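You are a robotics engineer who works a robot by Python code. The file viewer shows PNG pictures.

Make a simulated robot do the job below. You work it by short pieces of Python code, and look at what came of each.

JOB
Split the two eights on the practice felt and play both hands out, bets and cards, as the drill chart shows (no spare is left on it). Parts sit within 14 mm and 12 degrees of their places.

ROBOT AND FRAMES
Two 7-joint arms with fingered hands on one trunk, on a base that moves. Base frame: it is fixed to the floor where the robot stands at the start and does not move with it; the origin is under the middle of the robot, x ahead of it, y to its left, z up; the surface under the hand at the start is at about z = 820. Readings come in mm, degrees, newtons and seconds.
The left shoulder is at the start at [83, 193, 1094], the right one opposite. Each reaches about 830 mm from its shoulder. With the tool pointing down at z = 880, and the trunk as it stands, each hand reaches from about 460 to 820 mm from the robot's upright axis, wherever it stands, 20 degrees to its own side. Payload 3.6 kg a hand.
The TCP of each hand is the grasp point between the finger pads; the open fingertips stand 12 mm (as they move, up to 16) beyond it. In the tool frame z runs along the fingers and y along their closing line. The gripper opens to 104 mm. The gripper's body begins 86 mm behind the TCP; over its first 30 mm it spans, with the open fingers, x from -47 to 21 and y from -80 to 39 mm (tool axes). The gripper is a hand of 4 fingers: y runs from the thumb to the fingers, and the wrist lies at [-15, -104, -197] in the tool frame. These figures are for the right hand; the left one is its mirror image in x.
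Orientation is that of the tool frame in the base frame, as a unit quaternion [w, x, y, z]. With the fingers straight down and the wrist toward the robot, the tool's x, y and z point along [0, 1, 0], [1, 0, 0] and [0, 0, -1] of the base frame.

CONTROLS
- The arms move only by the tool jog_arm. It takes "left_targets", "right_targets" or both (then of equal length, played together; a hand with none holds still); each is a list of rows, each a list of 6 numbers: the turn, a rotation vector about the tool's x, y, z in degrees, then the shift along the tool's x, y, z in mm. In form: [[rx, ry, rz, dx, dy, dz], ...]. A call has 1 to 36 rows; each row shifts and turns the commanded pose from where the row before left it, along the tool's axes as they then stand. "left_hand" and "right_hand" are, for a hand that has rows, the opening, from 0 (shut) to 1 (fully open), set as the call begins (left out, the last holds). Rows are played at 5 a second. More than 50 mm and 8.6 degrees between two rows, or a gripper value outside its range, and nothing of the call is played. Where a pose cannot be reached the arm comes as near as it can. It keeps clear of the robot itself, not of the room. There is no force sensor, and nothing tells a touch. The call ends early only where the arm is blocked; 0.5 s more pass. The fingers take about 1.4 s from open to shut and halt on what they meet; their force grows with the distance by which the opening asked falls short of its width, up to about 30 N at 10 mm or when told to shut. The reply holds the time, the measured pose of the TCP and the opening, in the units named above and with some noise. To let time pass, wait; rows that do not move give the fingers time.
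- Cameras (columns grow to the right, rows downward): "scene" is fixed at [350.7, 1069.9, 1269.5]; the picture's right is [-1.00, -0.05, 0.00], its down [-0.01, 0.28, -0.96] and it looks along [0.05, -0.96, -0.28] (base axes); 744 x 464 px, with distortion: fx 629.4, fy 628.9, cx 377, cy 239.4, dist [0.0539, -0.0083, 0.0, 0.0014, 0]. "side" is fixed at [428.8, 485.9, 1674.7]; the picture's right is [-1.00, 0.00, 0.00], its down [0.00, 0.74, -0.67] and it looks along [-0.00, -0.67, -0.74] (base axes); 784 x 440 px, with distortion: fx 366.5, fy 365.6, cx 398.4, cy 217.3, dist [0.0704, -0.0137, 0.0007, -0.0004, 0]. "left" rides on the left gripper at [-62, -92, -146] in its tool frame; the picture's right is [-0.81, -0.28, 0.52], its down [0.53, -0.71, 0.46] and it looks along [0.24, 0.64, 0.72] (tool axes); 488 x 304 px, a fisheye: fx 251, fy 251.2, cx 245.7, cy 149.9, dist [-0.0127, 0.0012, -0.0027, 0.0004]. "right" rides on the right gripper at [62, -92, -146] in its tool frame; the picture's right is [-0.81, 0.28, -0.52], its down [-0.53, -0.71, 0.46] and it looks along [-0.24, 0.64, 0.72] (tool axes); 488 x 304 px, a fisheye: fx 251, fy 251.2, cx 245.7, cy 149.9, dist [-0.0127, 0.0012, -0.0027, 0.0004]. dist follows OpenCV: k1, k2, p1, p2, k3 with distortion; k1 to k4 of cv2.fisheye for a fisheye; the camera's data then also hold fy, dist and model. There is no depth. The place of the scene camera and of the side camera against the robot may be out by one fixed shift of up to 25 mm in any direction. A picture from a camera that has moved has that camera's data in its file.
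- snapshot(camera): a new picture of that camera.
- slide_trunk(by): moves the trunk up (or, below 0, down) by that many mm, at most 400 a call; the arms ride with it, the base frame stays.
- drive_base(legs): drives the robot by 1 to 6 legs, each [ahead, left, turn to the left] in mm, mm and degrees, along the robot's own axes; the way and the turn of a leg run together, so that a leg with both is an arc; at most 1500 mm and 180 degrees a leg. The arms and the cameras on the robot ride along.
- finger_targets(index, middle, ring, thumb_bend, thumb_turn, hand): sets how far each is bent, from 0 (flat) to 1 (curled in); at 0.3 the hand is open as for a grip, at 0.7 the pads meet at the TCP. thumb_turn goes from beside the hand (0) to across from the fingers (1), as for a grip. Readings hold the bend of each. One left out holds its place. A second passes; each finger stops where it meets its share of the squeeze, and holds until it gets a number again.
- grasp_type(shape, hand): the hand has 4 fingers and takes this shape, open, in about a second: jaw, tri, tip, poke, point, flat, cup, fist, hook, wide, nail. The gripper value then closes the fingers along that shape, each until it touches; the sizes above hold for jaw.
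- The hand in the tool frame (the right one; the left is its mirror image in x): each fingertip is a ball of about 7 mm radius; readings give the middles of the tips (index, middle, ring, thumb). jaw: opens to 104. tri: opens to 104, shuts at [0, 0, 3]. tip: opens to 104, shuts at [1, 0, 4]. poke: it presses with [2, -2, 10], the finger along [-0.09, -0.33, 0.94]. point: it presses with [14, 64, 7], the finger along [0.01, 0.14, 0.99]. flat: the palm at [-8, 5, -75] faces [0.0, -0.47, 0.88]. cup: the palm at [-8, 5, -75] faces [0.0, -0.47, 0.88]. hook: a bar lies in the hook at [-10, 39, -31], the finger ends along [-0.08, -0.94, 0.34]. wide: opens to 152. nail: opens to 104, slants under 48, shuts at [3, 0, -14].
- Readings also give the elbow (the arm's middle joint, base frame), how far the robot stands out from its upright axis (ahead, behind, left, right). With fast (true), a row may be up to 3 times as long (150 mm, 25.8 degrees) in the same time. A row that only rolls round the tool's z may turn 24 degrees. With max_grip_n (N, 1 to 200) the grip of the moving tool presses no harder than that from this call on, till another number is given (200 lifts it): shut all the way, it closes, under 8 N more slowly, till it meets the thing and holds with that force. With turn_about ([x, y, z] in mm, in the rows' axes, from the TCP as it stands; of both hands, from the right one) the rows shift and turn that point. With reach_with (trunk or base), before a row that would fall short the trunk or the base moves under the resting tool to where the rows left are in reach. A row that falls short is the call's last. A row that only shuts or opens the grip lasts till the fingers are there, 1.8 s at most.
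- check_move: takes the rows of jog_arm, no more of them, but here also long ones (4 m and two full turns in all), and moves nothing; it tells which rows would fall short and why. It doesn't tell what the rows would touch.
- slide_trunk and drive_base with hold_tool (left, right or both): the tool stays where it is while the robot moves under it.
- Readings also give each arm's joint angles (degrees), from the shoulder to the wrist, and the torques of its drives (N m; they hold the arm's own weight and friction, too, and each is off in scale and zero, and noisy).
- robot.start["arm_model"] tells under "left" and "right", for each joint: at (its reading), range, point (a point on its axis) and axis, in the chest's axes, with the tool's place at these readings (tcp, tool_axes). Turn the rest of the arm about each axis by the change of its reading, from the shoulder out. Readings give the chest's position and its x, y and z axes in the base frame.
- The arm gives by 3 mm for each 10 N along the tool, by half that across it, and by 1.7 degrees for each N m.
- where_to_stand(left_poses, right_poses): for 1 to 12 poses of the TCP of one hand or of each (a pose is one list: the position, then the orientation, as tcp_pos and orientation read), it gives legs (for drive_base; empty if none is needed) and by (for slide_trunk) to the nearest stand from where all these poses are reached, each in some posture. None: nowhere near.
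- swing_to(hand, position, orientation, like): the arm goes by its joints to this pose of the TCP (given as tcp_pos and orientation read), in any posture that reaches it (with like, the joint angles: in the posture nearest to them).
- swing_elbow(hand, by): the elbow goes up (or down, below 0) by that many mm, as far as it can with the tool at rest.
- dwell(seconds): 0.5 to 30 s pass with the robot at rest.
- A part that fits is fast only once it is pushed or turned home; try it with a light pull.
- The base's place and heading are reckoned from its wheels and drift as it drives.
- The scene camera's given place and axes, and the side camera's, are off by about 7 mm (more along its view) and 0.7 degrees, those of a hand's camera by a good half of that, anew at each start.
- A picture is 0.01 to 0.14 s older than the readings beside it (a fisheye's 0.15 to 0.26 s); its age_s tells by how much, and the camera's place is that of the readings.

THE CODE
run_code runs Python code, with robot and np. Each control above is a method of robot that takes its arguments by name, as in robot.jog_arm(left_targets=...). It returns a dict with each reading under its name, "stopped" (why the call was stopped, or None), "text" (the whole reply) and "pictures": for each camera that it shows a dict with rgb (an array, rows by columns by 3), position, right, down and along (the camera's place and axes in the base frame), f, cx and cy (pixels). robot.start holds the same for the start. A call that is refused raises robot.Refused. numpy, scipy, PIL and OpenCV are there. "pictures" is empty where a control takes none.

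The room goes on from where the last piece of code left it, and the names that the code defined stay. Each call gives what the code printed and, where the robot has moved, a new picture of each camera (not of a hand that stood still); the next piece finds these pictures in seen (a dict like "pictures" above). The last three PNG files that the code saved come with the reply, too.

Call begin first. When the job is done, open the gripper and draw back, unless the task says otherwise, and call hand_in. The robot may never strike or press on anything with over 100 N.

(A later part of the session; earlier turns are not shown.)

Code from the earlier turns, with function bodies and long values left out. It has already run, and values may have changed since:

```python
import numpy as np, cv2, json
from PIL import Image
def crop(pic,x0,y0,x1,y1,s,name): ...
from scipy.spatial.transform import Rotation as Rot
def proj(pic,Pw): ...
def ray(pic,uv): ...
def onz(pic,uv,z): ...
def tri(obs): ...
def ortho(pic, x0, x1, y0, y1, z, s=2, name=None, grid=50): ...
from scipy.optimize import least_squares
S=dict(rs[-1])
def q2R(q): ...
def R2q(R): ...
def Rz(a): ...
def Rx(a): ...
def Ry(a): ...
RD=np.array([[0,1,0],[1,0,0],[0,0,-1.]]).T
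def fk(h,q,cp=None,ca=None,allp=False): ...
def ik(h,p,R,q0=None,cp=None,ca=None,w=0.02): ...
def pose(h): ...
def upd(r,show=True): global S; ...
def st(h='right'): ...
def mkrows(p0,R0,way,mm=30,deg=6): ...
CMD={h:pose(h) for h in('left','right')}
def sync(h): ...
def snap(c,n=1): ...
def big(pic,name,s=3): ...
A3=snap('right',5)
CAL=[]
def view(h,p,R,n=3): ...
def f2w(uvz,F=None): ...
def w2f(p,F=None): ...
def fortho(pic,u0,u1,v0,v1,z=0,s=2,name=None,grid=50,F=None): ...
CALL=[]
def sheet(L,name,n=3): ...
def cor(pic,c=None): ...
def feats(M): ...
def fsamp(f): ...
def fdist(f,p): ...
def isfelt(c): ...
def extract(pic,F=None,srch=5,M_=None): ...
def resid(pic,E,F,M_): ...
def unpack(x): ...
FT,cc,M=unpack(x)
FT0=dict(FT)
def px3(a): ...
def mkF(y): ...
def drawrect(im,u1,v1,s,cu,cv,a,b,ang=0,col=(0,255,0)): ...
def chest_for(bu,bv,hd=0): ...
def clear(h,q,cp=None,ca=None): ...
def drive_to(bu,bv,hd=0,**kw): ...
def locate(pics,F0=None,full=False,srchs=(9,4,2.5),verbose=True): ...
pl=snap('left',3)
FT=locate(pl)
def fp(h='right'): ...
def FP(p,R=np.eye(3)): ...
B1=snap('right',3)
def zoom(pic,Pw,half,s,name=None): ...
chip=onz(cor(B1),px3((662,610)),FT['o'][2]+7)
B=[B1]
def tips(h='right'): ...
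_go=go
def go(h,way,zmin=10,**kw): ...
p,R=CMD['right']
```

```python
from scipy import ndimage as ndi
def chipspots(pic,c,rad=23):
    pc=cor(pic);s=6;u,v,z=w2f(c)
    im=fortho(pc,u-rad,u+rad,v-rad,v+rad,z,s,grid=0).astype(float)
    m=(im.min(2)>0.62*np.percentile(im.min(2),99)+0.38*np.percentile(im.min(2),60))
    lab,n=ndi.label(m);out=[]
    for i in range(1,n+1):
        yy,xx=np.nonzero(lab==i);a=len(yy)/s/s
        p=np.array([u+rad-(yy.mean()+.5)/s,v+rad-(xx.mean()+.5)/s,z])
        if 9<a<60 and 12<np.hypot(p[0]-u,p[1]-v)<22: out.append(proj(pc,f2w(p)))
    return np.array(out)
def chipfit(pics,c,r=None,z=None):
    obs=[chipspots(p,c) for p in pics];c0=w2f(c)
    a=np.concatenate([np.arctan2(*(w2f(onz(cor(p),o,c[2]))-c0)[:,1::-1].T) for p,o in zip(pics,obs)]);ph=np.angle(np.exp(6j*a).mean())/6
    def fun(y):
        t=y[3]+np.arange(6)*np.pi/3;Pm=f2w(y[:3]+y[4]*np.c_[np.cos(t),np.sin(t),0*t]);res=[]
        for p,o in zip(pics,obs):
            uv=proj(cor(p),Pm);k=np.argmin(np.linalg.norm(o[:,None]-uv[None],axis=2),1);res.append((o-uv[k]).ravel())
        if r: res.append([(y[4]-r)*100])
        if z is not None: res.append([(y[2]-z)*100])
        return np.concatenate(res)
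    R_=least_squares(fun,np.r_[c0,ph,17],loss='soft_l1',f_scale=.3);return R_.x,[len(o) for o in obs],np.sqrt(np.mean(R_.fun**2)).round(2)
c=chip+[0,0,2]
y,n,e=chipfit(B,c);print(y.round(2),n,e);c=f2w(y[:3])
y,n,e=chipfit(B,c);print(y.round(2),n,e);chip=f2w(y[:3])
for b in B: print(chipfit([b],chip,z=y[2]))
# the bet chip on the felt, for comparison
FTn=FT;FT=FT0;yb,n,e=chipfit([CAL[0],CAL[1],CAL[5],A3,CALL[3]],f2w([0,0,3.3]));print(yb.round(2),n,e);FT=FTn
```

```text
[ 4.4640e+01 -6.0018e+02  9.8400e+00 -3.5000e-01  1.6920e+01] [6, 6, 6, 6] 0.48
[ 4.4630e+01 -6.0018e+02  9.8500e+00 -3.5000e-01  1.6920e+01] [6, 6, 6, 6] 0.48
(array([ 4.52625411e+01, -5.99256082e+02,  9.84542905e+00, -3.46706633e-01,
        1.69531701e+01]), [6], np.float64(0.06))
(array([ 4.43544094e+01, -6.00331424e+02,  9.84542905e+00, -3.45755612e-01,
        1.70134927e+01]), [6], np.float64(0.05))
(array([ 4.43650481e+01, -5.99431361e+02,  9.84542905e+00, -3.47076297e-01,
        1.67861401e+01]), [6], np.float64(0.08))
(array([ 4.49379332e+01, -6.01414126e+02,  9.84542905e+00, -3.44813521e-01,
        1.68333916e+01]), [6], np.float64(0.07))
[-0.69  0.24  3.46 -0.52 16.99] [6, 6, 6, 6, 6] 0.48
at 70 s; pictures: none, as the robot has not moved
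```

```python
YC=-25
go('right',FP((44.6,-600.2,55),Rz(YC)))
def grip(o,h='right',n=1,**kw):
    upd(robot.jog_arm(**{h+'_targets':[[0]*6]*n,h+'_hand':float(o)},**kw));print('grip',o,S[h+'_opening'],S[h+'_bend'],S[h+'_fingertips'][0],S[h+'_fingertips'][3])
def tipview(pic,h='right',s=8,half=62,ctr=(0,0,0),which=(0,3),extra=None):
    Sx=pic['S'];p=np.array(Sx[h+'_tcp_pos']);R=q2R(Sx[h+'_orientation']);pc=cor(pic)
    im,(x0,y0,s)=zoom(pic,p+R@np.array(ctr,float),half,s)
    for i in which:
        c=p+R@np.array(Sx[h+'_fingertips'][i]);d=c-pc['position'];a=np.cross(d,[0,0,1.]);a/=np.linalg.norm(a);b=np.cross(d,a);b/=np.linalg.norm(b)
        t=np.linspace(0,6.28,30);uv=proj(pc,c+7*(np.outer(np.cos(t),a)+np.outer(np.sin(t),b)))
        cv2.polylines(im,[np.round(((uv-[x0,y0])*s+(s-1)/2)).astype(np.int32)],True,(0,255,0),1,cv2.LINE_AA)
    for e in (extra or []):
        uv=proj(pc,e);cv2.polylines(im,[np.round(((uv-[x0,y0])*s+(s-1)/2)).astype(np.int32)],True,(255,255,0),1,cv2.LINE_AA)
    return im
ims=[]
for o in(0.4,0.12):
    grip(o,n=4,max_grip_n=4);upd(robot.dwell(seconds=.5));ims.append(tipview(snap('right',4),s=6))
grip(0.52,n=4);print(tips().round(1))
sheet(ims,'a.png',2)
```

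```text
right err [ 1.  -1.   3.1] [-0.   0.1  0. ] open 60.4 q [112.4, 63.7, -75.3, 58.5, 69.7, -57.2, 22.8]
grip 0.4 42.2 [0.54, 0.93, 0.95, 0.54, 1.0] [-0.2, 28.6, 4.2] [0.0, -28.7, 3.2]
grip 0.12 13.0 [0.65, 0.93, 0.95, 0.65, 1.0] [1.5, 12.3, 4.4] [-0.3, -14.7, 2.5]
grip 0.52 53.6 [0.49, 0.93, 0.95, 0.5, 1.0] [0.4, 34.7, 4.8] [-0.5, -34.9, 3.3]
[[  78.1 -615.    53. ]
 [  39.1 -607.4  104.9]
 [  29.  -620.5  112.1]
 [  14.7 -586.3   54.2]]
at 79 s; pictures: scene, right, side, a.png
```

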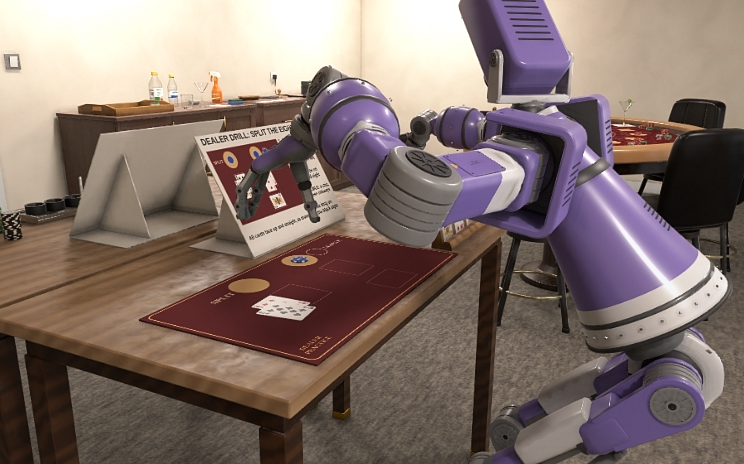

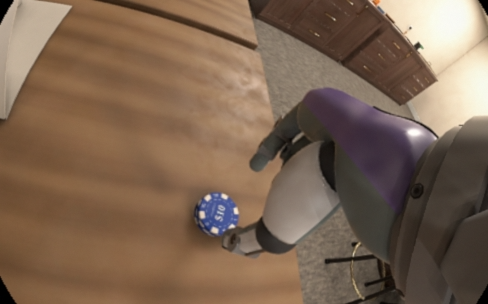

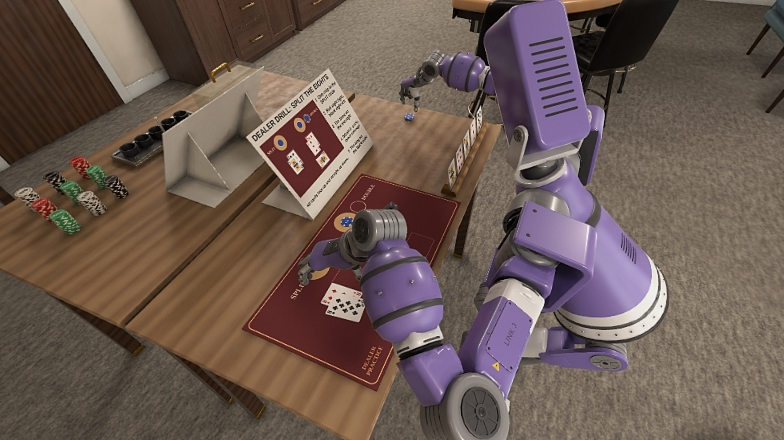

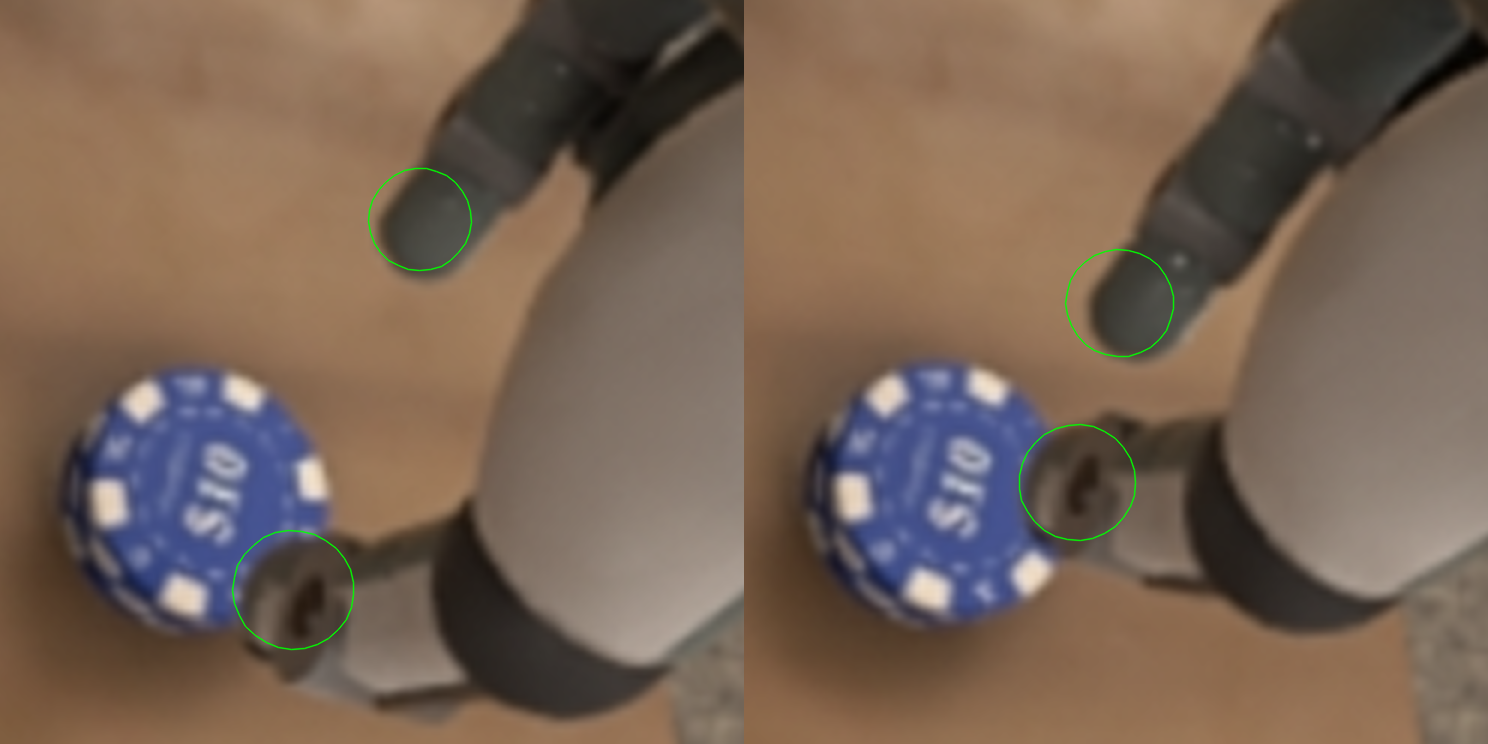

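```python
def rel(h,d=(0,0,0),rot=None,n=1,about=None,**kw):
    # shift d in felt axes, rot (matrix, felt axes) about the point 'about' (felt coords; default TCP)
    p,R=CMD[h];Rw=np.eye(3) if rot is None else FT['R']@rot@FT['R'].T;dw=FT['R']@np.array(d,float)
    rv=Rot.from_matrix(Rw).as_rotvec();a=p if about is None else f2w(about)+(p-pose(h)[0])
    way=[(a+Rot.from_rotvec(rv*i/n).as_matrix()@(p-a)+dw*i/n,Rot.from_rotvec(rv*i/n).as_matrix()@R) for i in range(1,n+1)]
    rows=mkrows(p,R,way,45,8)
    for i in range(0,len(rows),36):
        r=upd(robot.jog_arm(**{h+'_targets':rows[i:i+36]},**kw))
        if r['stopped']: sync(h);print(r['text']);raise Exception('stopped')
    CMD[h]=way[-1];return r
def fine(h,p,R,tol=.4,it=4):
    for i in range(it):
        upd(robot.dwell(seconds=.5));pm,Rm=pose(h);e=p-pm;E=R@Rm.T;a=np.degrees(np.linalg.norm(Rot.from_matrix(E).as_rotvec()))
        if np.abs(e).max()<tol and a<.4: break
        if np.linalg.norm(e)>8: raise Exception('large error %s'%e)
        rel(h,FT['R'].T@e,FT['R'].T@E@FT['R'] if a>.3 else None)
    print('fine',i,(FT['R'].T@(pose(h)[0]-p)).round(1))
def jac(h):
    p,R,pts,ax=fk(h,S[h+'_joint angles'],allp=True)
    return np.array([np.cross(a,p-c)/1000 for a,c in zip(ax,pts)])@FT['R']   # 7x3, felt axes
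def tq(h,n=2):
    T=[]
    for i in range(n): upd(robot.dwell(seconds=.5));T.append(S[h+'_joint torques'])
    return np.mean(T,0)
grip(0.14,n=3)
print(chipfit([snap('right',3)],chip,r=16.95))
tgt=FP((44.6,-600.2,28),Rz(YC));go('right',tgt,mm=10);fine('right',*tgt)
t0=tq('right');print(tips()[[0,3]].round(1));print(jac('right').round(2))
for i in range(18):
    rel('right',(0,0,-.5));t=tq('right',1);Fz=-np.linalg.lstsq(jac('right'),t-t0,rcond=None)[0]
    print(i,w2f(CMD['right'][0]).round(1),fp()[0].round(1),tips()[[0,3],2].round(1),(t-t0).round(2),Fz.round(1))
    if Fz[2]>4.5: break
```

```text
grip 0.14 16.1 [0.64, 0.93, 0.95, 0.65, 1.0] [1.2, 14.5, 4.0] [0.2, -14.8, 3.1]
(array([ 4.45109569e+01, -6.00730483e+02,  1.10795507e+01, -3.49804696e-01,
        1.69500000e+01]), [5], np.float64(0.06))
right err [ 1.1 -0.8 -0.1] [-0.3 -0.  -0.1] open 16.1 q [108.8, 63.3, -75.3, 58.1, 69.1, -53.6, 24.1]
fine 3 [-1.4  1.1 -0.5]
[[  56.9 -604.3   23.6]
 [  30.  -592.7   24.6]]
[[ 0.24 -0.    0.54]
 [-0.35 -0.58  0.07]
 [ 0.19  0.06  0.34]
 [ 0.1   0.39  0.03]
 [ 0.02  0.19 -0.02]
 [ 0.2   0.01  0.1 ]
 [ 0.03  0.03  0.01]]
0 [  42.7 -599.8   26.7] [  42.9 -598.1   26.3] [22.3 23.3] [-0.05  0.44 -0.01  0.03  0.01 -0.01 -0.02] [ 1.  -0.  -0.4]
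1 [  42.7 -599.8   26.2] [  42.3 -599.5   26.3] [22.3 23.3] [-0.15  0.05 -0.06 -0.03 -0.01  0.01 -0.01] [-0.   0.1  0.3]
2 [  42.7 -599.8   25.7] [  42.5 -599.3   26.4] [22.4 23.4] [-0.06  0.25  0.05  0.05  0.    0.01  0.01] [ 0.6 -0.1 -0.3]
3 [  42.7 -599.8   25.2] [  43.4 -598.5   25.8] [21.8 22.8] [ 0.01  0.88  0.08  0.08  0.   -0.01  0.02] [ 1.9 -0.1 -1.1]
4 [  42.7 -599.8   24.7] [  43.1 -599.    25.4] [21.4 22.4] [-0.1   0.09 -0.    0.01  0.    0.01 -0.02] [0.2 0.  0.1]
5 [  42.7 -599.8   24.2] [  44.3 -599.    26.2] [22.2 23.2] [-0.09  0.73  0.04  0.01  0.01  0.02  0.02] [ 1.4  0.1 -0.7]
6 [  42.7 -599.8   23.7] [  43.8 -599.6   25.7] [21.7 22.7] [ 0.04  0.36 -0.04  0.07  0.   -0.01 -0.01] [ 0.9 -0.1 -0.5]
7 [  42.7 -599.8   23.2] [  43.3 -598.7   22.9] [18.9 19.9] [-0.04  0.48 -0.01  0.06  0.01 -0.01 -0.01] [ 1.1 -0.1 -0.5]
8 [  42.7 -599.8   22.7] [  43.2 -598.7   23. ] [19. 20.] [-0.04  0.71  0.04 -0.03  0.    0.01  0.01] [ 1.3  0.1 -0.7]
9 [  42.7 -599.8   22.2] [  43.9 -599.1   22.3] [18.3 19.7] [-0.76  0.26 -0.22  0.18  0.02 -0.03  0.02] [ 0.9 -0.2  0.7]
10 [  42.7 -599.8   21.7] [  43.9 -598.9   22.3] [18.1 19.6] [-1.24  0.34 -0.66 -0.02  0.05 -0.26 -0.02] [ 1.2 -0.1  1.6]
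11 [  42.7 -599.8   21.2] [  43.9 -598.8   22.8] [18.6 20. ] [-1.32  0.77 -0.91  0.1   0.02 -0.26  0.01] [ 2.3 -0.2  1.3]
12 [  42.7 -599.8   20.7] [  44.  -598.9   22.8] [18.6 20. ] [-1.65  0.4  -0.83 -0.15  0.05 -0.24 -0.04] [0.9 0.3 2.4]
13 [  42.7 -599.8   20.2] [  44.1 -598.8   22.3] [18.1 19.5] [-2.22  0.59 -1.18 -0.06  0.1  -0.43 -0.04] [ 2.  -0.1  2.9]
14 [  42.7 -599.8   19.7] [  44.  -598.9   22.3] [18.1 19.5] [-2.07  0.42 -1.16 -0.05  0.1  -0.42 -0.04] [ 1.7 -0.1  2.8]
15 [  42.7 -599.8   19.2] [  42.5 -597.9   23.5] [19.5 20.7] [-2.64  0.77 -1.28 -0.28  0.14 -0.6  -0.11] [2.3 0.1 3.3]
16 [  42.7 -599.8   18.7] [  43.6 -599.7   22.4] [17.6 19.4] [-3.1   0.03 -1.66 -0.29  0.1  -0.64 -0.08] [0.8 0.2 5.1]
at 104 s; pictures: scene, right, side
```

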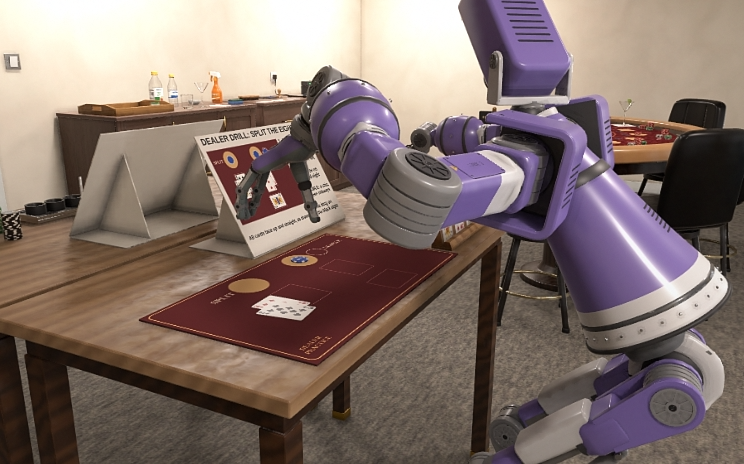

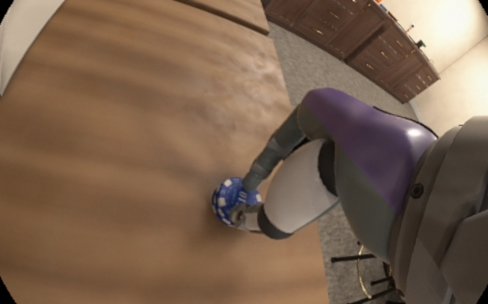

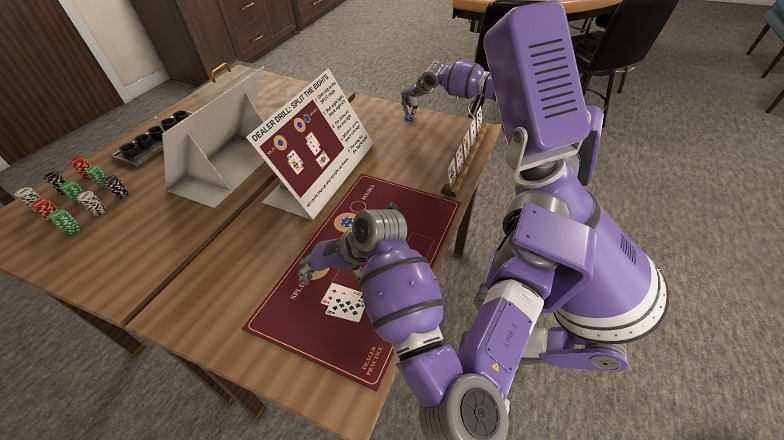

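```python
rel('right',(0,0,3));upd(robot.dwell(seconds=.5));pk=snap('right',4)
def intool(pic,Pw,h='right'):
    Sx=pic['S'];return q2R(Sx[h+'_orientation']).T@(np.asarray(Pw)-np.array(Sx[h+'_tcp_pos']))
rel('right',(0,0,8),n=2);grip(0.52,n=3)
rel('right',(0.9,-.8,0),Ry(-1.3));upd(robot.dwell(seconds=.5))
pk2=snap('right',4);y,n,e=chipfit([pk2],chip,r=16.95);print(y.round(2),n,e,'chip in tool',intool(pk2,f2w(y[:3])).round(1),w2f(CMD['right'][0]).round(1),fp()[0].round(1))
rel('right',(0,0,14.5-w2f(CMD['right'][0])[2]),n=5);upd(robot.dwell(seconds=.7))
pk3=snap('right',4);y,n,e=chipfit([pk3],chip,r=16.95);print(y.round(2),n,e,'chip in tool',intool(pk3,f2w(y[:3])).round(1),w2f(CMD['right'][0]).round(1),fp()[0].round(1),tips()[[0,3]].round(1))
sheet([tipview(pk,s=6),tipview(pk3,s=6)],'a.png',2)
```

```text
grip 0.52 53.0 [0.49, 0.93, 0.95, 0.51, 1.0] [-0.3, 33.9, 3.5] [-0.1, -34.6, 3.0]
[ 4.6070e+01 -6.0175e+02  9.7000e+00 -3.5000e-01  1.6950e+01] [6] 0.09 chip in tool [-1.3  2.  20.7] [  43.6 -600.6   29.7] [  44.3 -599.8   30.4]
[ 4.3610e+01 -6.0017e+02  1.0730e+01 -3.5000e-01  1.6950e+01] [6] 0.17 chip in tool [ 0.3 -1.   4.5] [  43.6 -600.6   14.5] [  44.3 -600.9   15.2] [[  74.9 -615.6   12.3]
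 [  13.  -586.3   11.6]]
at 110 s; pictures: scene, right, side, a.png
```

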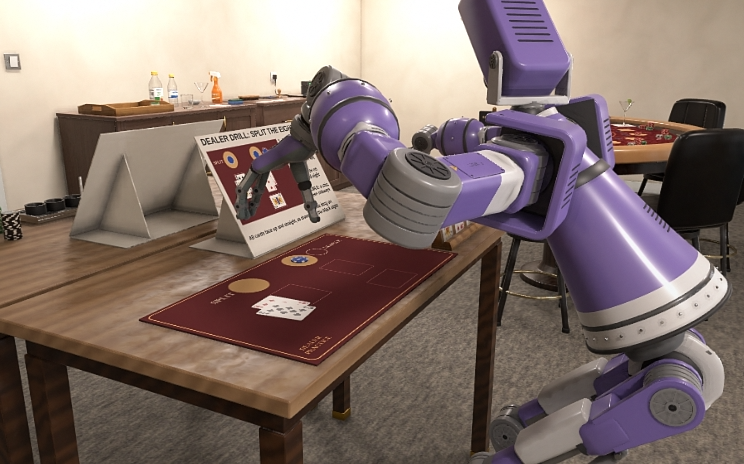

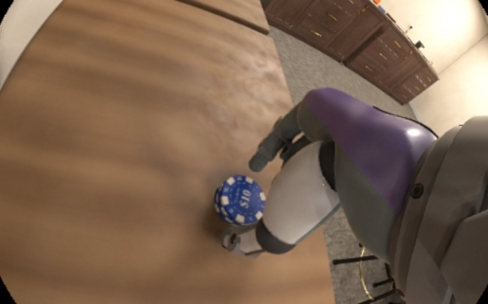

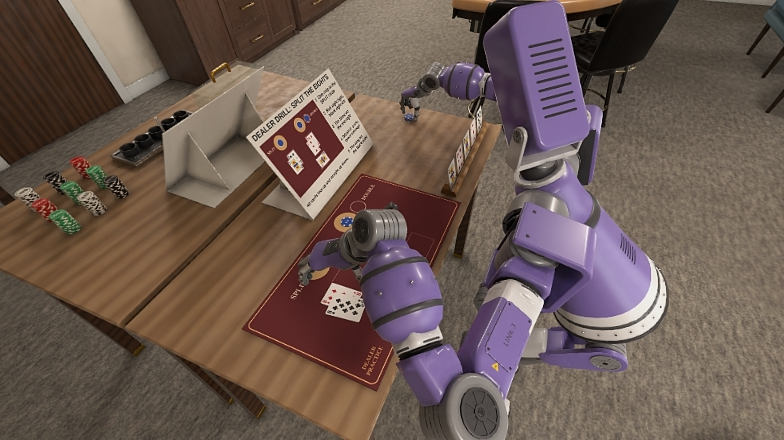

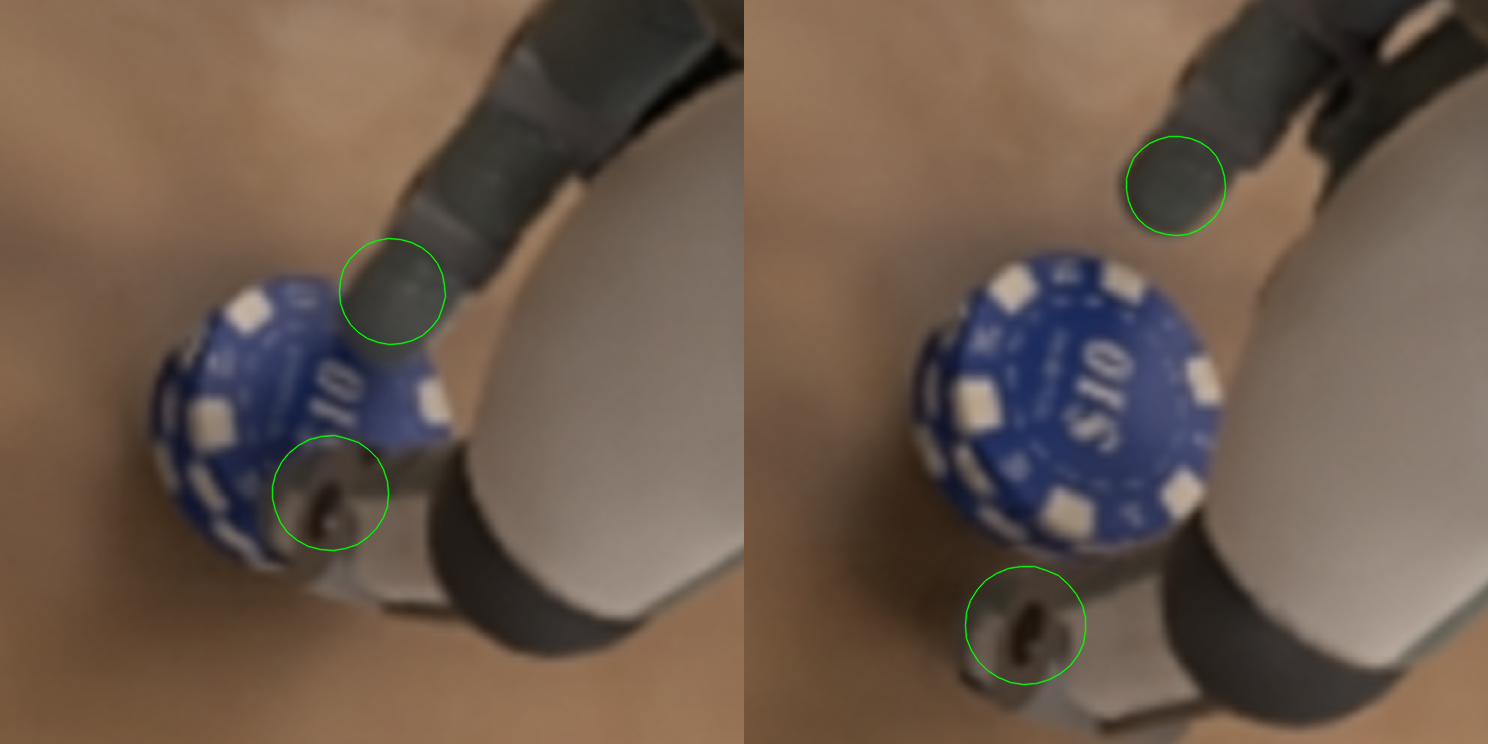

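```python
rel('right',(0,0,-1));grip(0.0,n=10,max_grip_n=4);upd(robot.dwell(seconds=1));print(S['right_opening'],S['right_fingertips'],fp()[0].round(1))
pk4=snap('right',3)
rel('right',(0,0,20),n=5);upd(robot.dwell(seconds=.6));print(S['right_opening'],S['right_fingertips']);pk5=snap('right',3)
sheet([tipview(pk4,s=6),tipview(pk5,s=6)],'a.png',2)
```

```text
grip 0.0 32.0 [0.57, 0.98, 0.99, 0.56, 1.0] [-0.6, 22.9, 4.2] [-0.3, -27.5, 2.9]
32.0 [[-0.6, 22.9, 4.2], [-8.5, -4.2, -53.6], [-25.4, -6.3, -62.1], [-0.3, -27.5, 2.9]] [  44.4 -600.2   14.5]
0.8 [[1.2, 6.8, 4.9], [-8.2, -3.7, -48.2], [-25.3, -7.0, -55.7], [-0.6, -9.8, 3.5]]
at 117 s; pictures: scene, right, side, a.png
```

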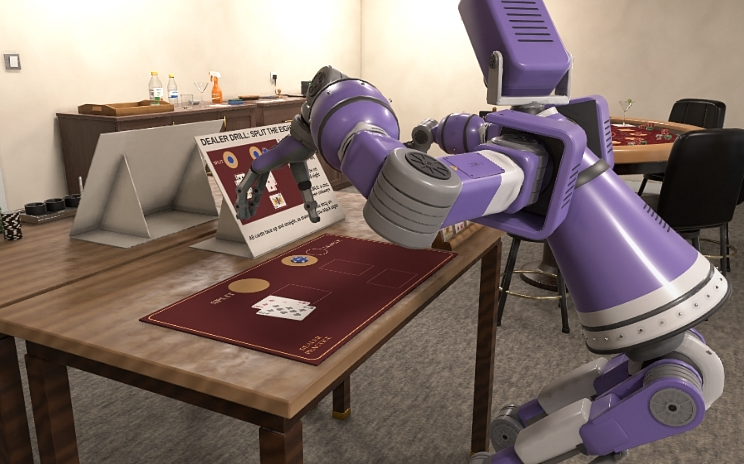

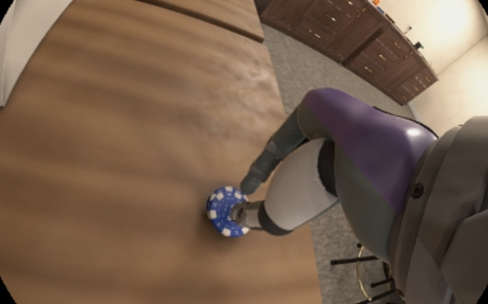

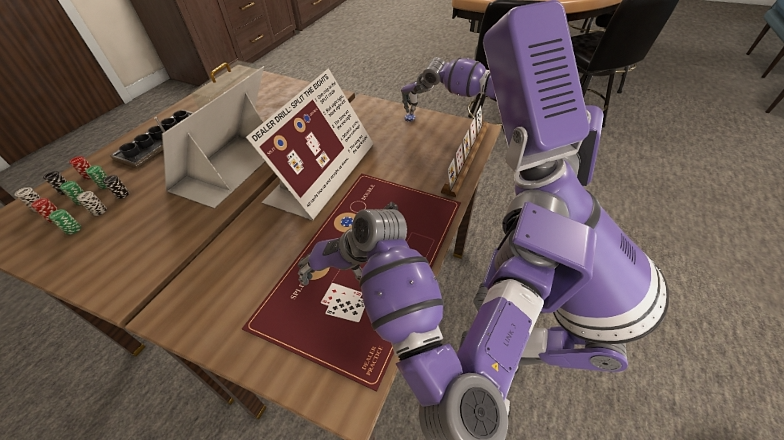

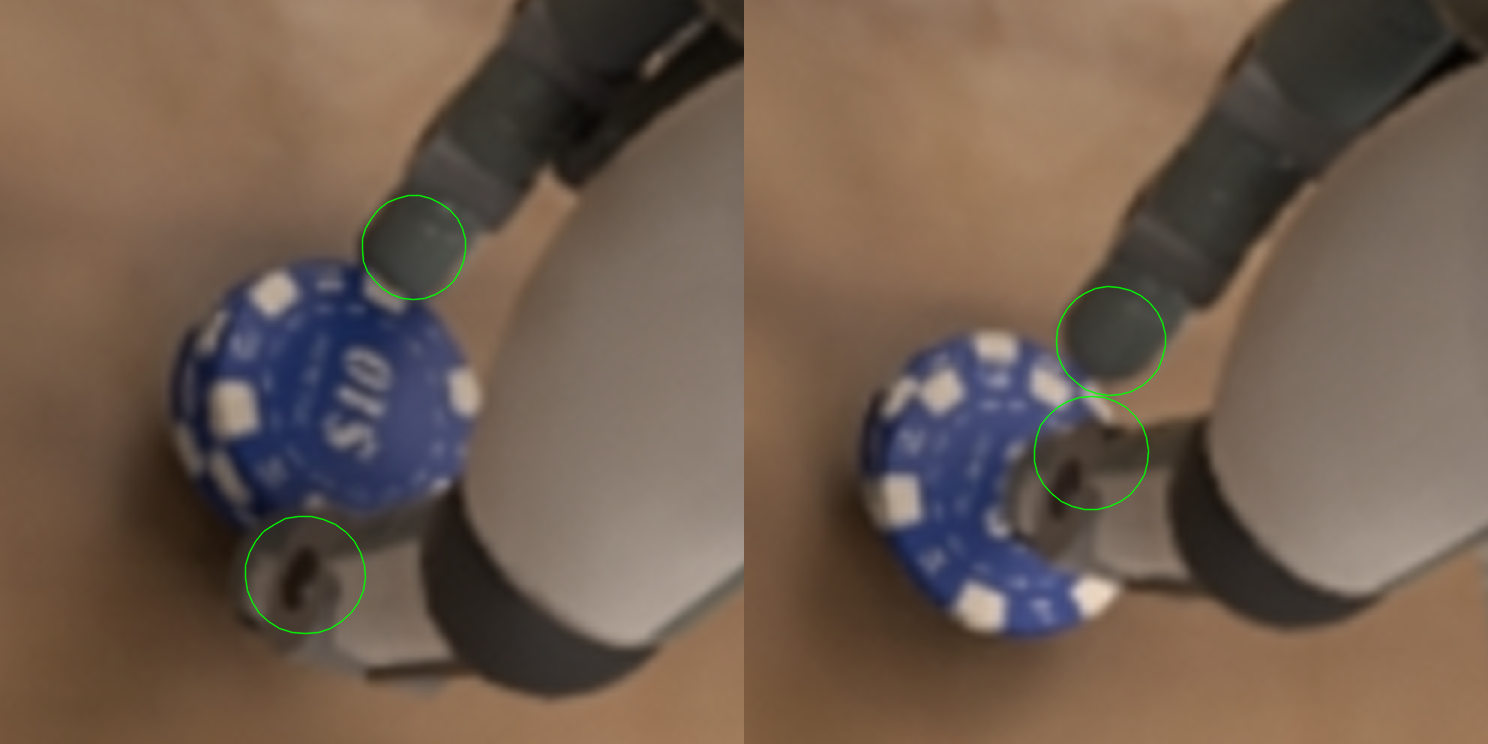

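```python
grip(0.6,n=6);upd(robot.dwell(seconds=.6));pk6=snap('right',4)
for pk_ in(pk3,pk4):
    y,n,e=chipfit([pk_],chip,r=16.95);print(y.round(2),n,e,'chip in tool',intool(pk_,f2w(y[:3])).round(1))
a=fortho(cor(pk6),5,85,-640,-560,10.3,9,grid=10)
Image.fromarray(np.hstack([a,tipview(pk6,s=6,half=60)])).save('a.png')
```

```text
grip 0.6 62.4 [0.46, 0.93, 0.95, 0.46, 1.0] [-0.3, 38.5, 4.1] [0.1, -38.5, 3.6]
[ 4.3610e+01 -6.0017e+02  1.0730e+01 -3.5000e-01  1.6950e+01] [6] 0.17 chip in tool [ 0.3 -1.   4.5]
[ 4.270e+01 -5.994e+02  9.690e+00 -3.800e-01  1.695e+01] [3] 0.06 chip in tool [-0.1 -2.   4.8]
at 119 s; pictures: scene, right, side, a.png
```

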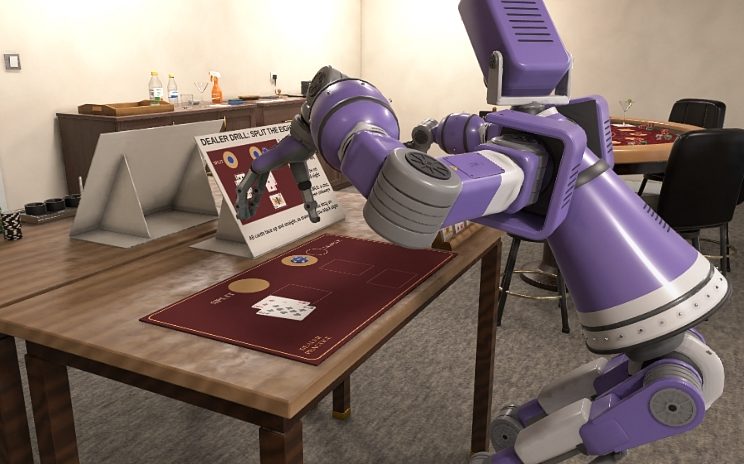

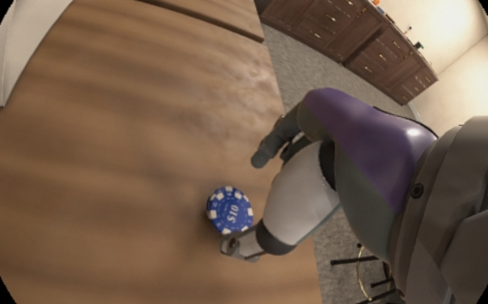

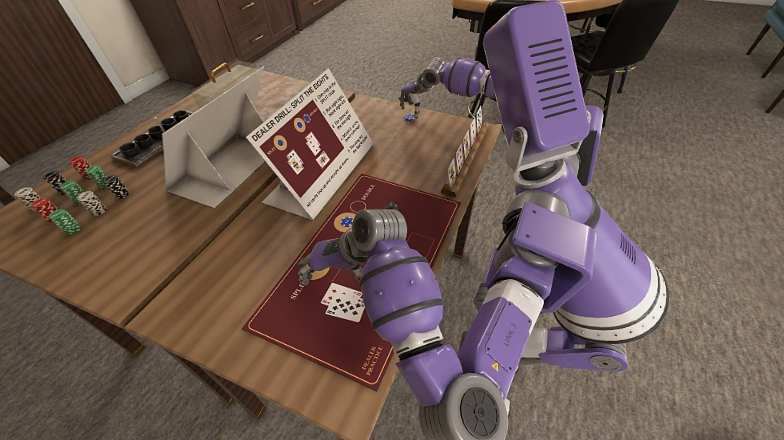

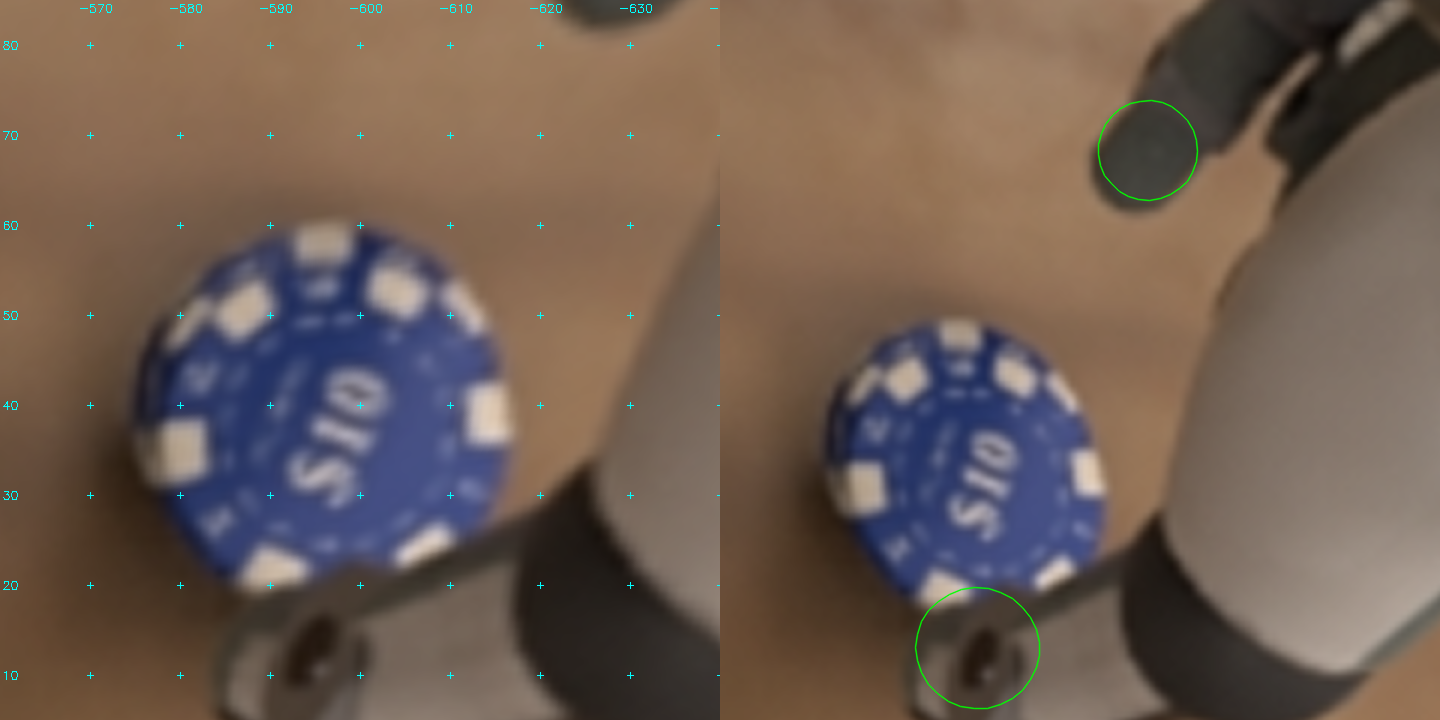

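```python
rel('right',(0,0,40),n=2)
go('right',[FP((-20,-480,190),Rz(-10)),FP((-90,-130,190),Rz(10))])
def lookpose(h,target,dist,sight,pix,up=(0,0,1),roll=0):
    # tool pose that puts felt point 'target' at pixel 'pix', seen along felt direction 'sight'
    pc=cor(snap(h));p,R=pose(h);ct=R.T@(pc['position']-p);dt=R.T@ray(pc,pix)[0]
    s=np.array(sight,float);s/=np.linalg.norm(s)
    def fr(a,b):
        b=b-a*(a@b);b/=np.linalg.norm(b);return np.c_[a,b,np.cross(a,b)]
    Rf=Rot.from_rotvec(s*np.radians(roll)).as_matrix()@fr(s,np.array(up,float))@fr(dt,np.array([0,1.,-0.3])).T
    Rw=FT['R']@Rf;return f2w(np.array(target)-s*dist)-Rw@ct,Rw
sg=Rz(10)@np.array([0,-1,0])
for roll in(0,20,40,-20):
    pL,RL=lookpose('left',(-90,-130,195),125,sg,(445,150),roll=roll)
    q,e=ik('left',pL,RL);print(roll,w2f(pL).round(),(FT['R'].T@RL).T.round(2),q,e,clear('left',q),w2f(np.array(S['left_fingertips'])@RL.T+pL).round())
```

```text
right err [ 1.2 -2.3  3.1] [-0.3 -0.1 -0.3] open 62.3 q [129.5, 42.2, -73.5, 121.9, 70.2, -91.9, 67.1]
0 [  31. -106.  244.] [[ 0.82  0.57 -0.01]
 [ 0.16 -0.22  0.96]
 [ 0.54 -0.79 -0.28]] [ 88.   33.5 -55.3 100.4  47.2   4.3  16.6] 0.0 (array([-266.,  293.,  128.]), array([-81.,  82., 198.])) [[  36. -125.  300.]
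 [  52. -116.  300.]
 [  64. -104.  302.]
 [  23.  -94.  187.]]
20 [   7. -110.  284.] [[ 0.77  0.56  0.31]
 [-0.17 -0.28  0.94]
 [ 0.61 -0.78 -0.12]] [ 93.1  35.7 -60.2 102.1  43.6  14.5   6.8] 0.0 (array([-260.,  303.,  150.]), array([-85.,  81., 214.])) [[  -6. -133.  336.]
 [   8. -124.  342.]
 [  19. -112.  349.]
 [  19.  -95.  227.]]
40 [ -28. -117.  312.] [[ 0.62  0.53  0.58]
 [-0.47 -0.34  0.81]
 [ 0.63 -0.78  0.04]] [ 96.9  37.6 -63.8 104.7  36.9  22.6  -1.8] 0.0 (array([-258.,  311.,  167.]), array([-93.,  80., 227.])) [[ -59. -142.  356.]
 [ -47. -134.  367.]
 [ -40. -122.  377.]
 [   1.  -98.  264.]]
-20 [  41. -104.  199.] [[ 0.77  0.56 -0.32]
 [ 0.48 -0.17  0.86]
 [ 0.43 -0.81 -0.4 ]] [ 83.2  31.5 -51.1 100.   44.8  -6.7  31.9] 0.0 (array([-274.,  285.,  107.]), array([-82.,  82., 183.])) [[  64. -120.  251.]
 [  79. -111.  245.]
 [  90.  -99.  242.]
 [  13.  -96.  147.]]
at 124 s; pictures: scene, right, side
```

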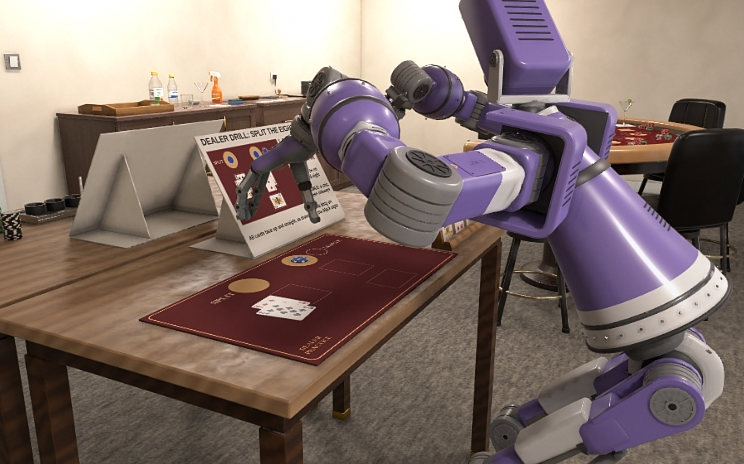

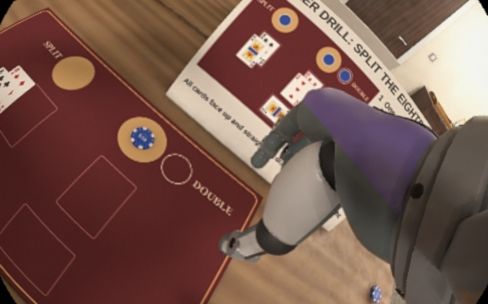

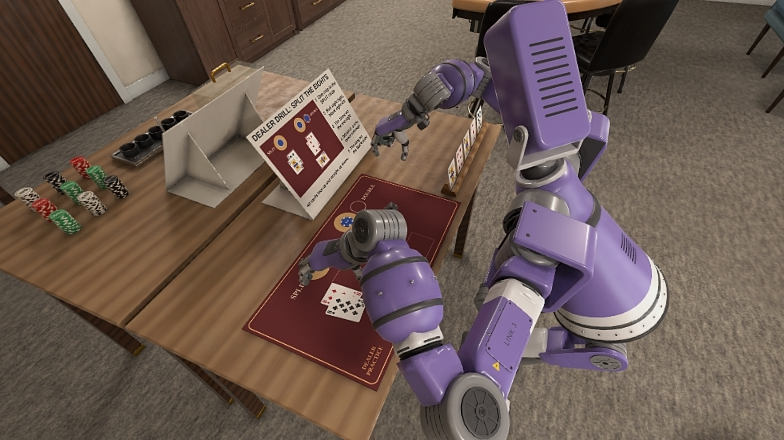

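```python
LPARK=CMD['left']
pL,RL=lookpose('left',(-90,-130,195),125,sg,(445,150),roll=0)
go('left',(pL+FT['R']@np.array([-10,130,20]),RL));print(clear('left',S['left_joint angles']))
if clear('left',S['left_joint angles'])[0][2]>130:
    go('left',(pL,RL),mm=20);print(clear('left',S['left_joint angles']))
def sideview(pic,h='right',s=7,yr=55,z0=-55,z1=22,x=0):
    Sx=pic['S'];p=np.array(Sx[h+'_tcp_pos']);R=q2R(Sx[h+'_orientation'])
    F=dict(o=p+R[:,0]*x,R=np.c_[-R[:,2],R[:,1],R[:,0]])
    im=fortho(cor(pic),-z1,-z0,-yr,yr,0,s,grid=10,F=F)
    for i in(0,3):
        t=Sx[h+'_fingertips'][i];cv2.circle(im,(int((yr-t[1])*s),int((-z0+t[2])*s)),7*s,(0,255,0),1,cv2.LINE_AA)
    return im
grip(0.4,n=4);upd(robot.dwell(seconds=.5));sv=[snap('left',4)];Image.fromarray(sideview(sv[0],s=10)).save('a.png')
```

```text
left err [-0.5 -0.6 -0.4] [-0.3  0.2  0. ] open 103.8 q [80.6, 49.3, -42.0, 103.2, -8.0, 15.8, 80.4]
(array([-324.,  365.,  141.]), array([-91., 211., 216.]))
left err [-0.8 -0.7 -0.2] [-0.2 -0.   0.2] open 103.8 q [84.2, 31.1, -50.1, 100.3, -12.8, 3.2, 73.4]
(array([-271.,  283.,  112.]), array([-81.,  82., 196.]))
grip 0.4 41.3 [0.53, 0.93, 0.95, 0.54, 1.0] [0.6, 27.6, 4.2] [0.8, -28.5, 3.4]
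at 132 s; pictures: scene, right, left, side, a.png
```

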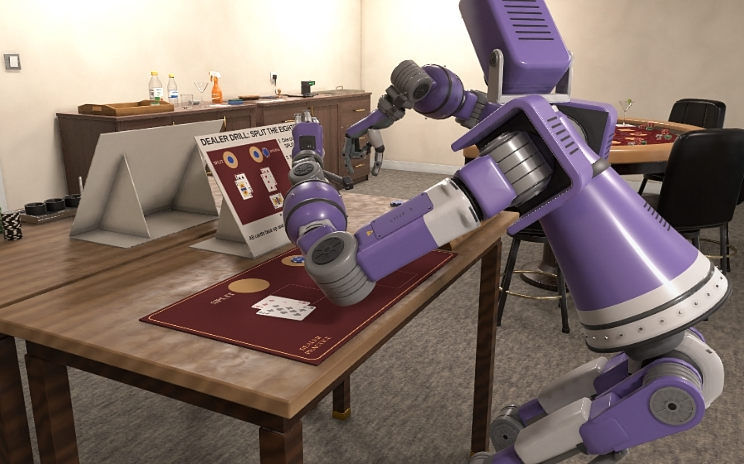

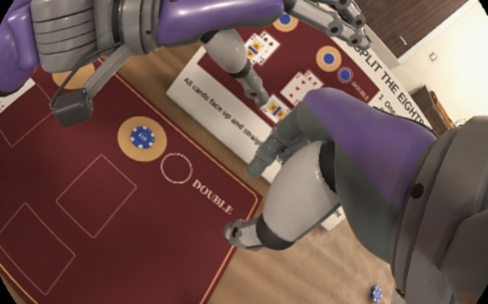

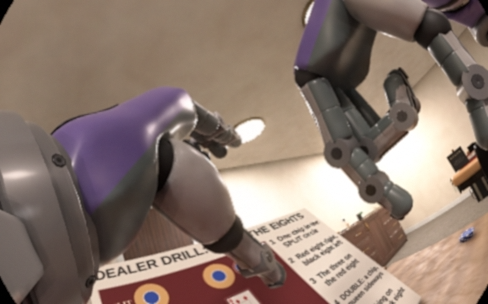

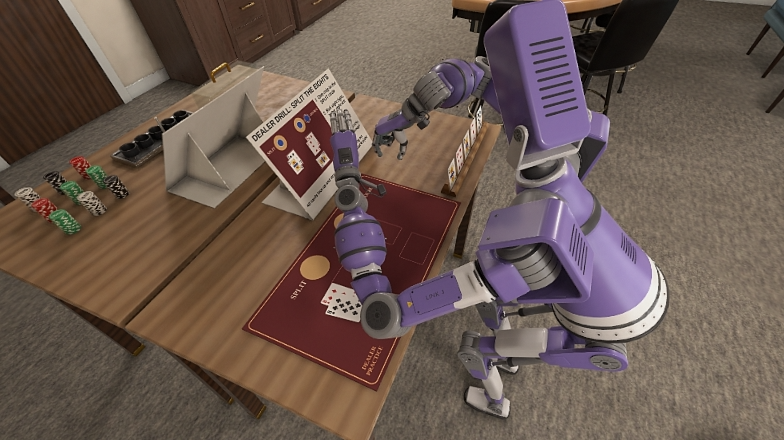

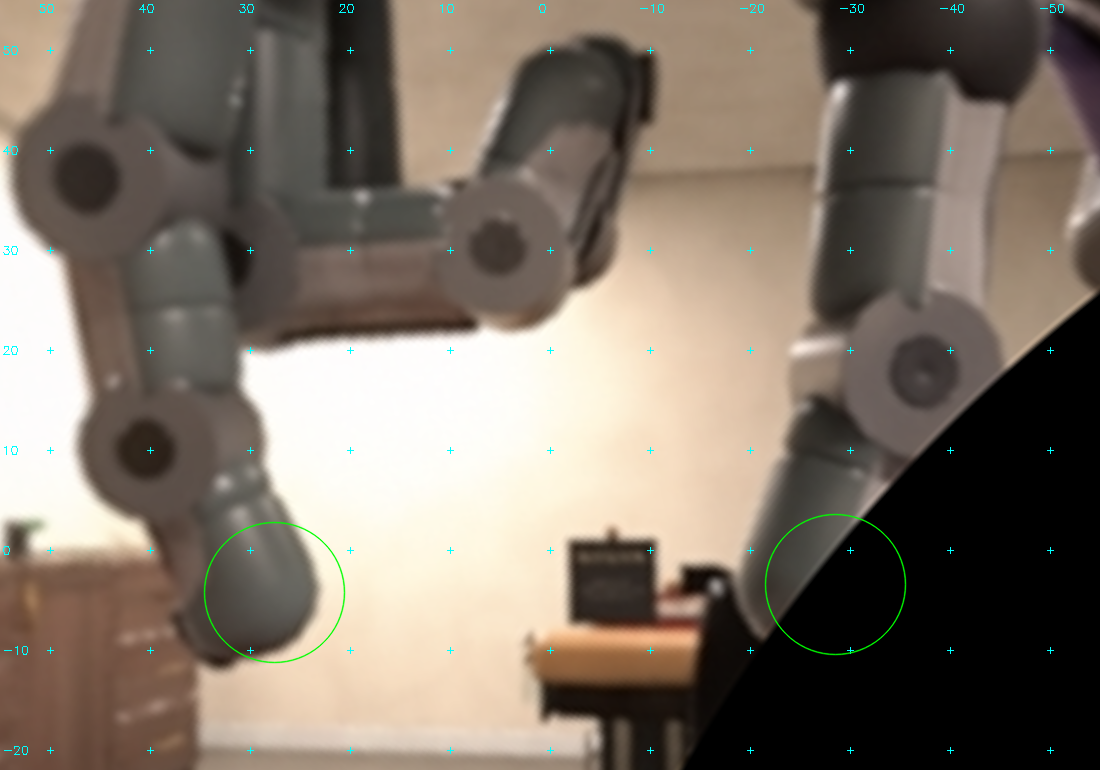

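```python
rel('left',(-14,8,-8))
ims=[];SV={}
for shp,os_ in[('tip',(0.38,0.0)),('nail',(0.45,0.37)),('tri',(0.3,0.0))]:
    grip(0.3,n=1);upd(robot.grasp_type(shape=shp,hand='right')) if shp!=S['right_shape'] else None
    for o in os_:
        grip(o,n=6,max_grip_n=4);upd(robot.dwell(seconds=.5));SV[shp,o]=snap('left',3);print(S['right_fingertips']);ims.append(sideview(SV[shp,o],s=6,yr=50,z0=-45,z1=20))
sheet(ims,'a.png',2)
```

```text
grip 0.3 29.6 [0.57, 0.93, 0.95, 0.59, 1.0] [-0.2, 22.5, 4.2] [0.5, -23.0, 2.8]
grip 0.38 36.5 [0.54, 0.93, 0.95, 0.57, 1.0] [-0.2, 26.8, 3.9] [-1.1, -26.8, 3.2]
[[-0.2, 26.8, 3.9], [-9.1, -4.6, -47.0], [-24.9, -7.6, -55.1], [-1.1, -26.8, 3.2]]
grip 0.0 0.1 [0.7, 0.98, 0.99, 0.7, 1.0] [2.0, 3.2, 4.3] [0.4, -8.3, 3.1]
[[2.0, 3.2, 4.3], [-9.2, -2.7, -55.0], [-25.2, -4.8, -62.6], [0.4, -8.3, 3.1]]
grip 0.3 30.1 [0.57, 0.93, 0.95, 0.58, 1.0] [-0.1, 23.0, 3.8] [-0.1, -24.5, 3.1]
grip 0.45 51.4 [0.61, 0.98, 1.0, 0.39, 1.0] [1.1, 28.4, -12.4] [-1.2, -30.3, -12.1]
[[1.1, 28.4, -12.4], [-9.7, -3.1, -55.3], [-25.1, -5.9, -62.4], [-1.2, -30.3, -12.1]]
grip 0.37 37.7 [0.65, 0.93, 0.95, 0.44, 1.0] [1.6, 25.8, -12.9] [2.1, -27.1, -14.4]
[[1.6, 25.8, -12.9], [-9.0, -4.5, -47.7], [-24.6, -7.0, -55.3], [2.1, -27.1, -14.4]]
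grip 0.3 30.3 [0.7, 0.93, 0.95, 0.5, 1.0] [1.8, 23.2, -13.2] [2.5, -23.3, -15.5]
grip 0.3 30.7 [0.58, 0.58, 0.95, 0.58, 1.0] [8.5, 22.2, 3.9] [-0.4, -22.6, 3.0]
[[8.5, 22.2, 3.9], [-8.9, 22.9, 4.7], [-25.8, -7.8, -55.0], [-0.4, -22.6, 3.0]]
grip 0.0 0.2 [0.7, 0.71, 1.0, 0.7, 1.0] [8.0, 3.5, 4.3] [0.3, -6.1, 3.1]
[[8.0, 3.5, 4.3], [-9.1, 3.7, 4.1], [-24.7, -6.3, -62.1], [0.3, -6.1, 3.1]]
at 159 s; pictures: scene, right, left, side, a.png
```

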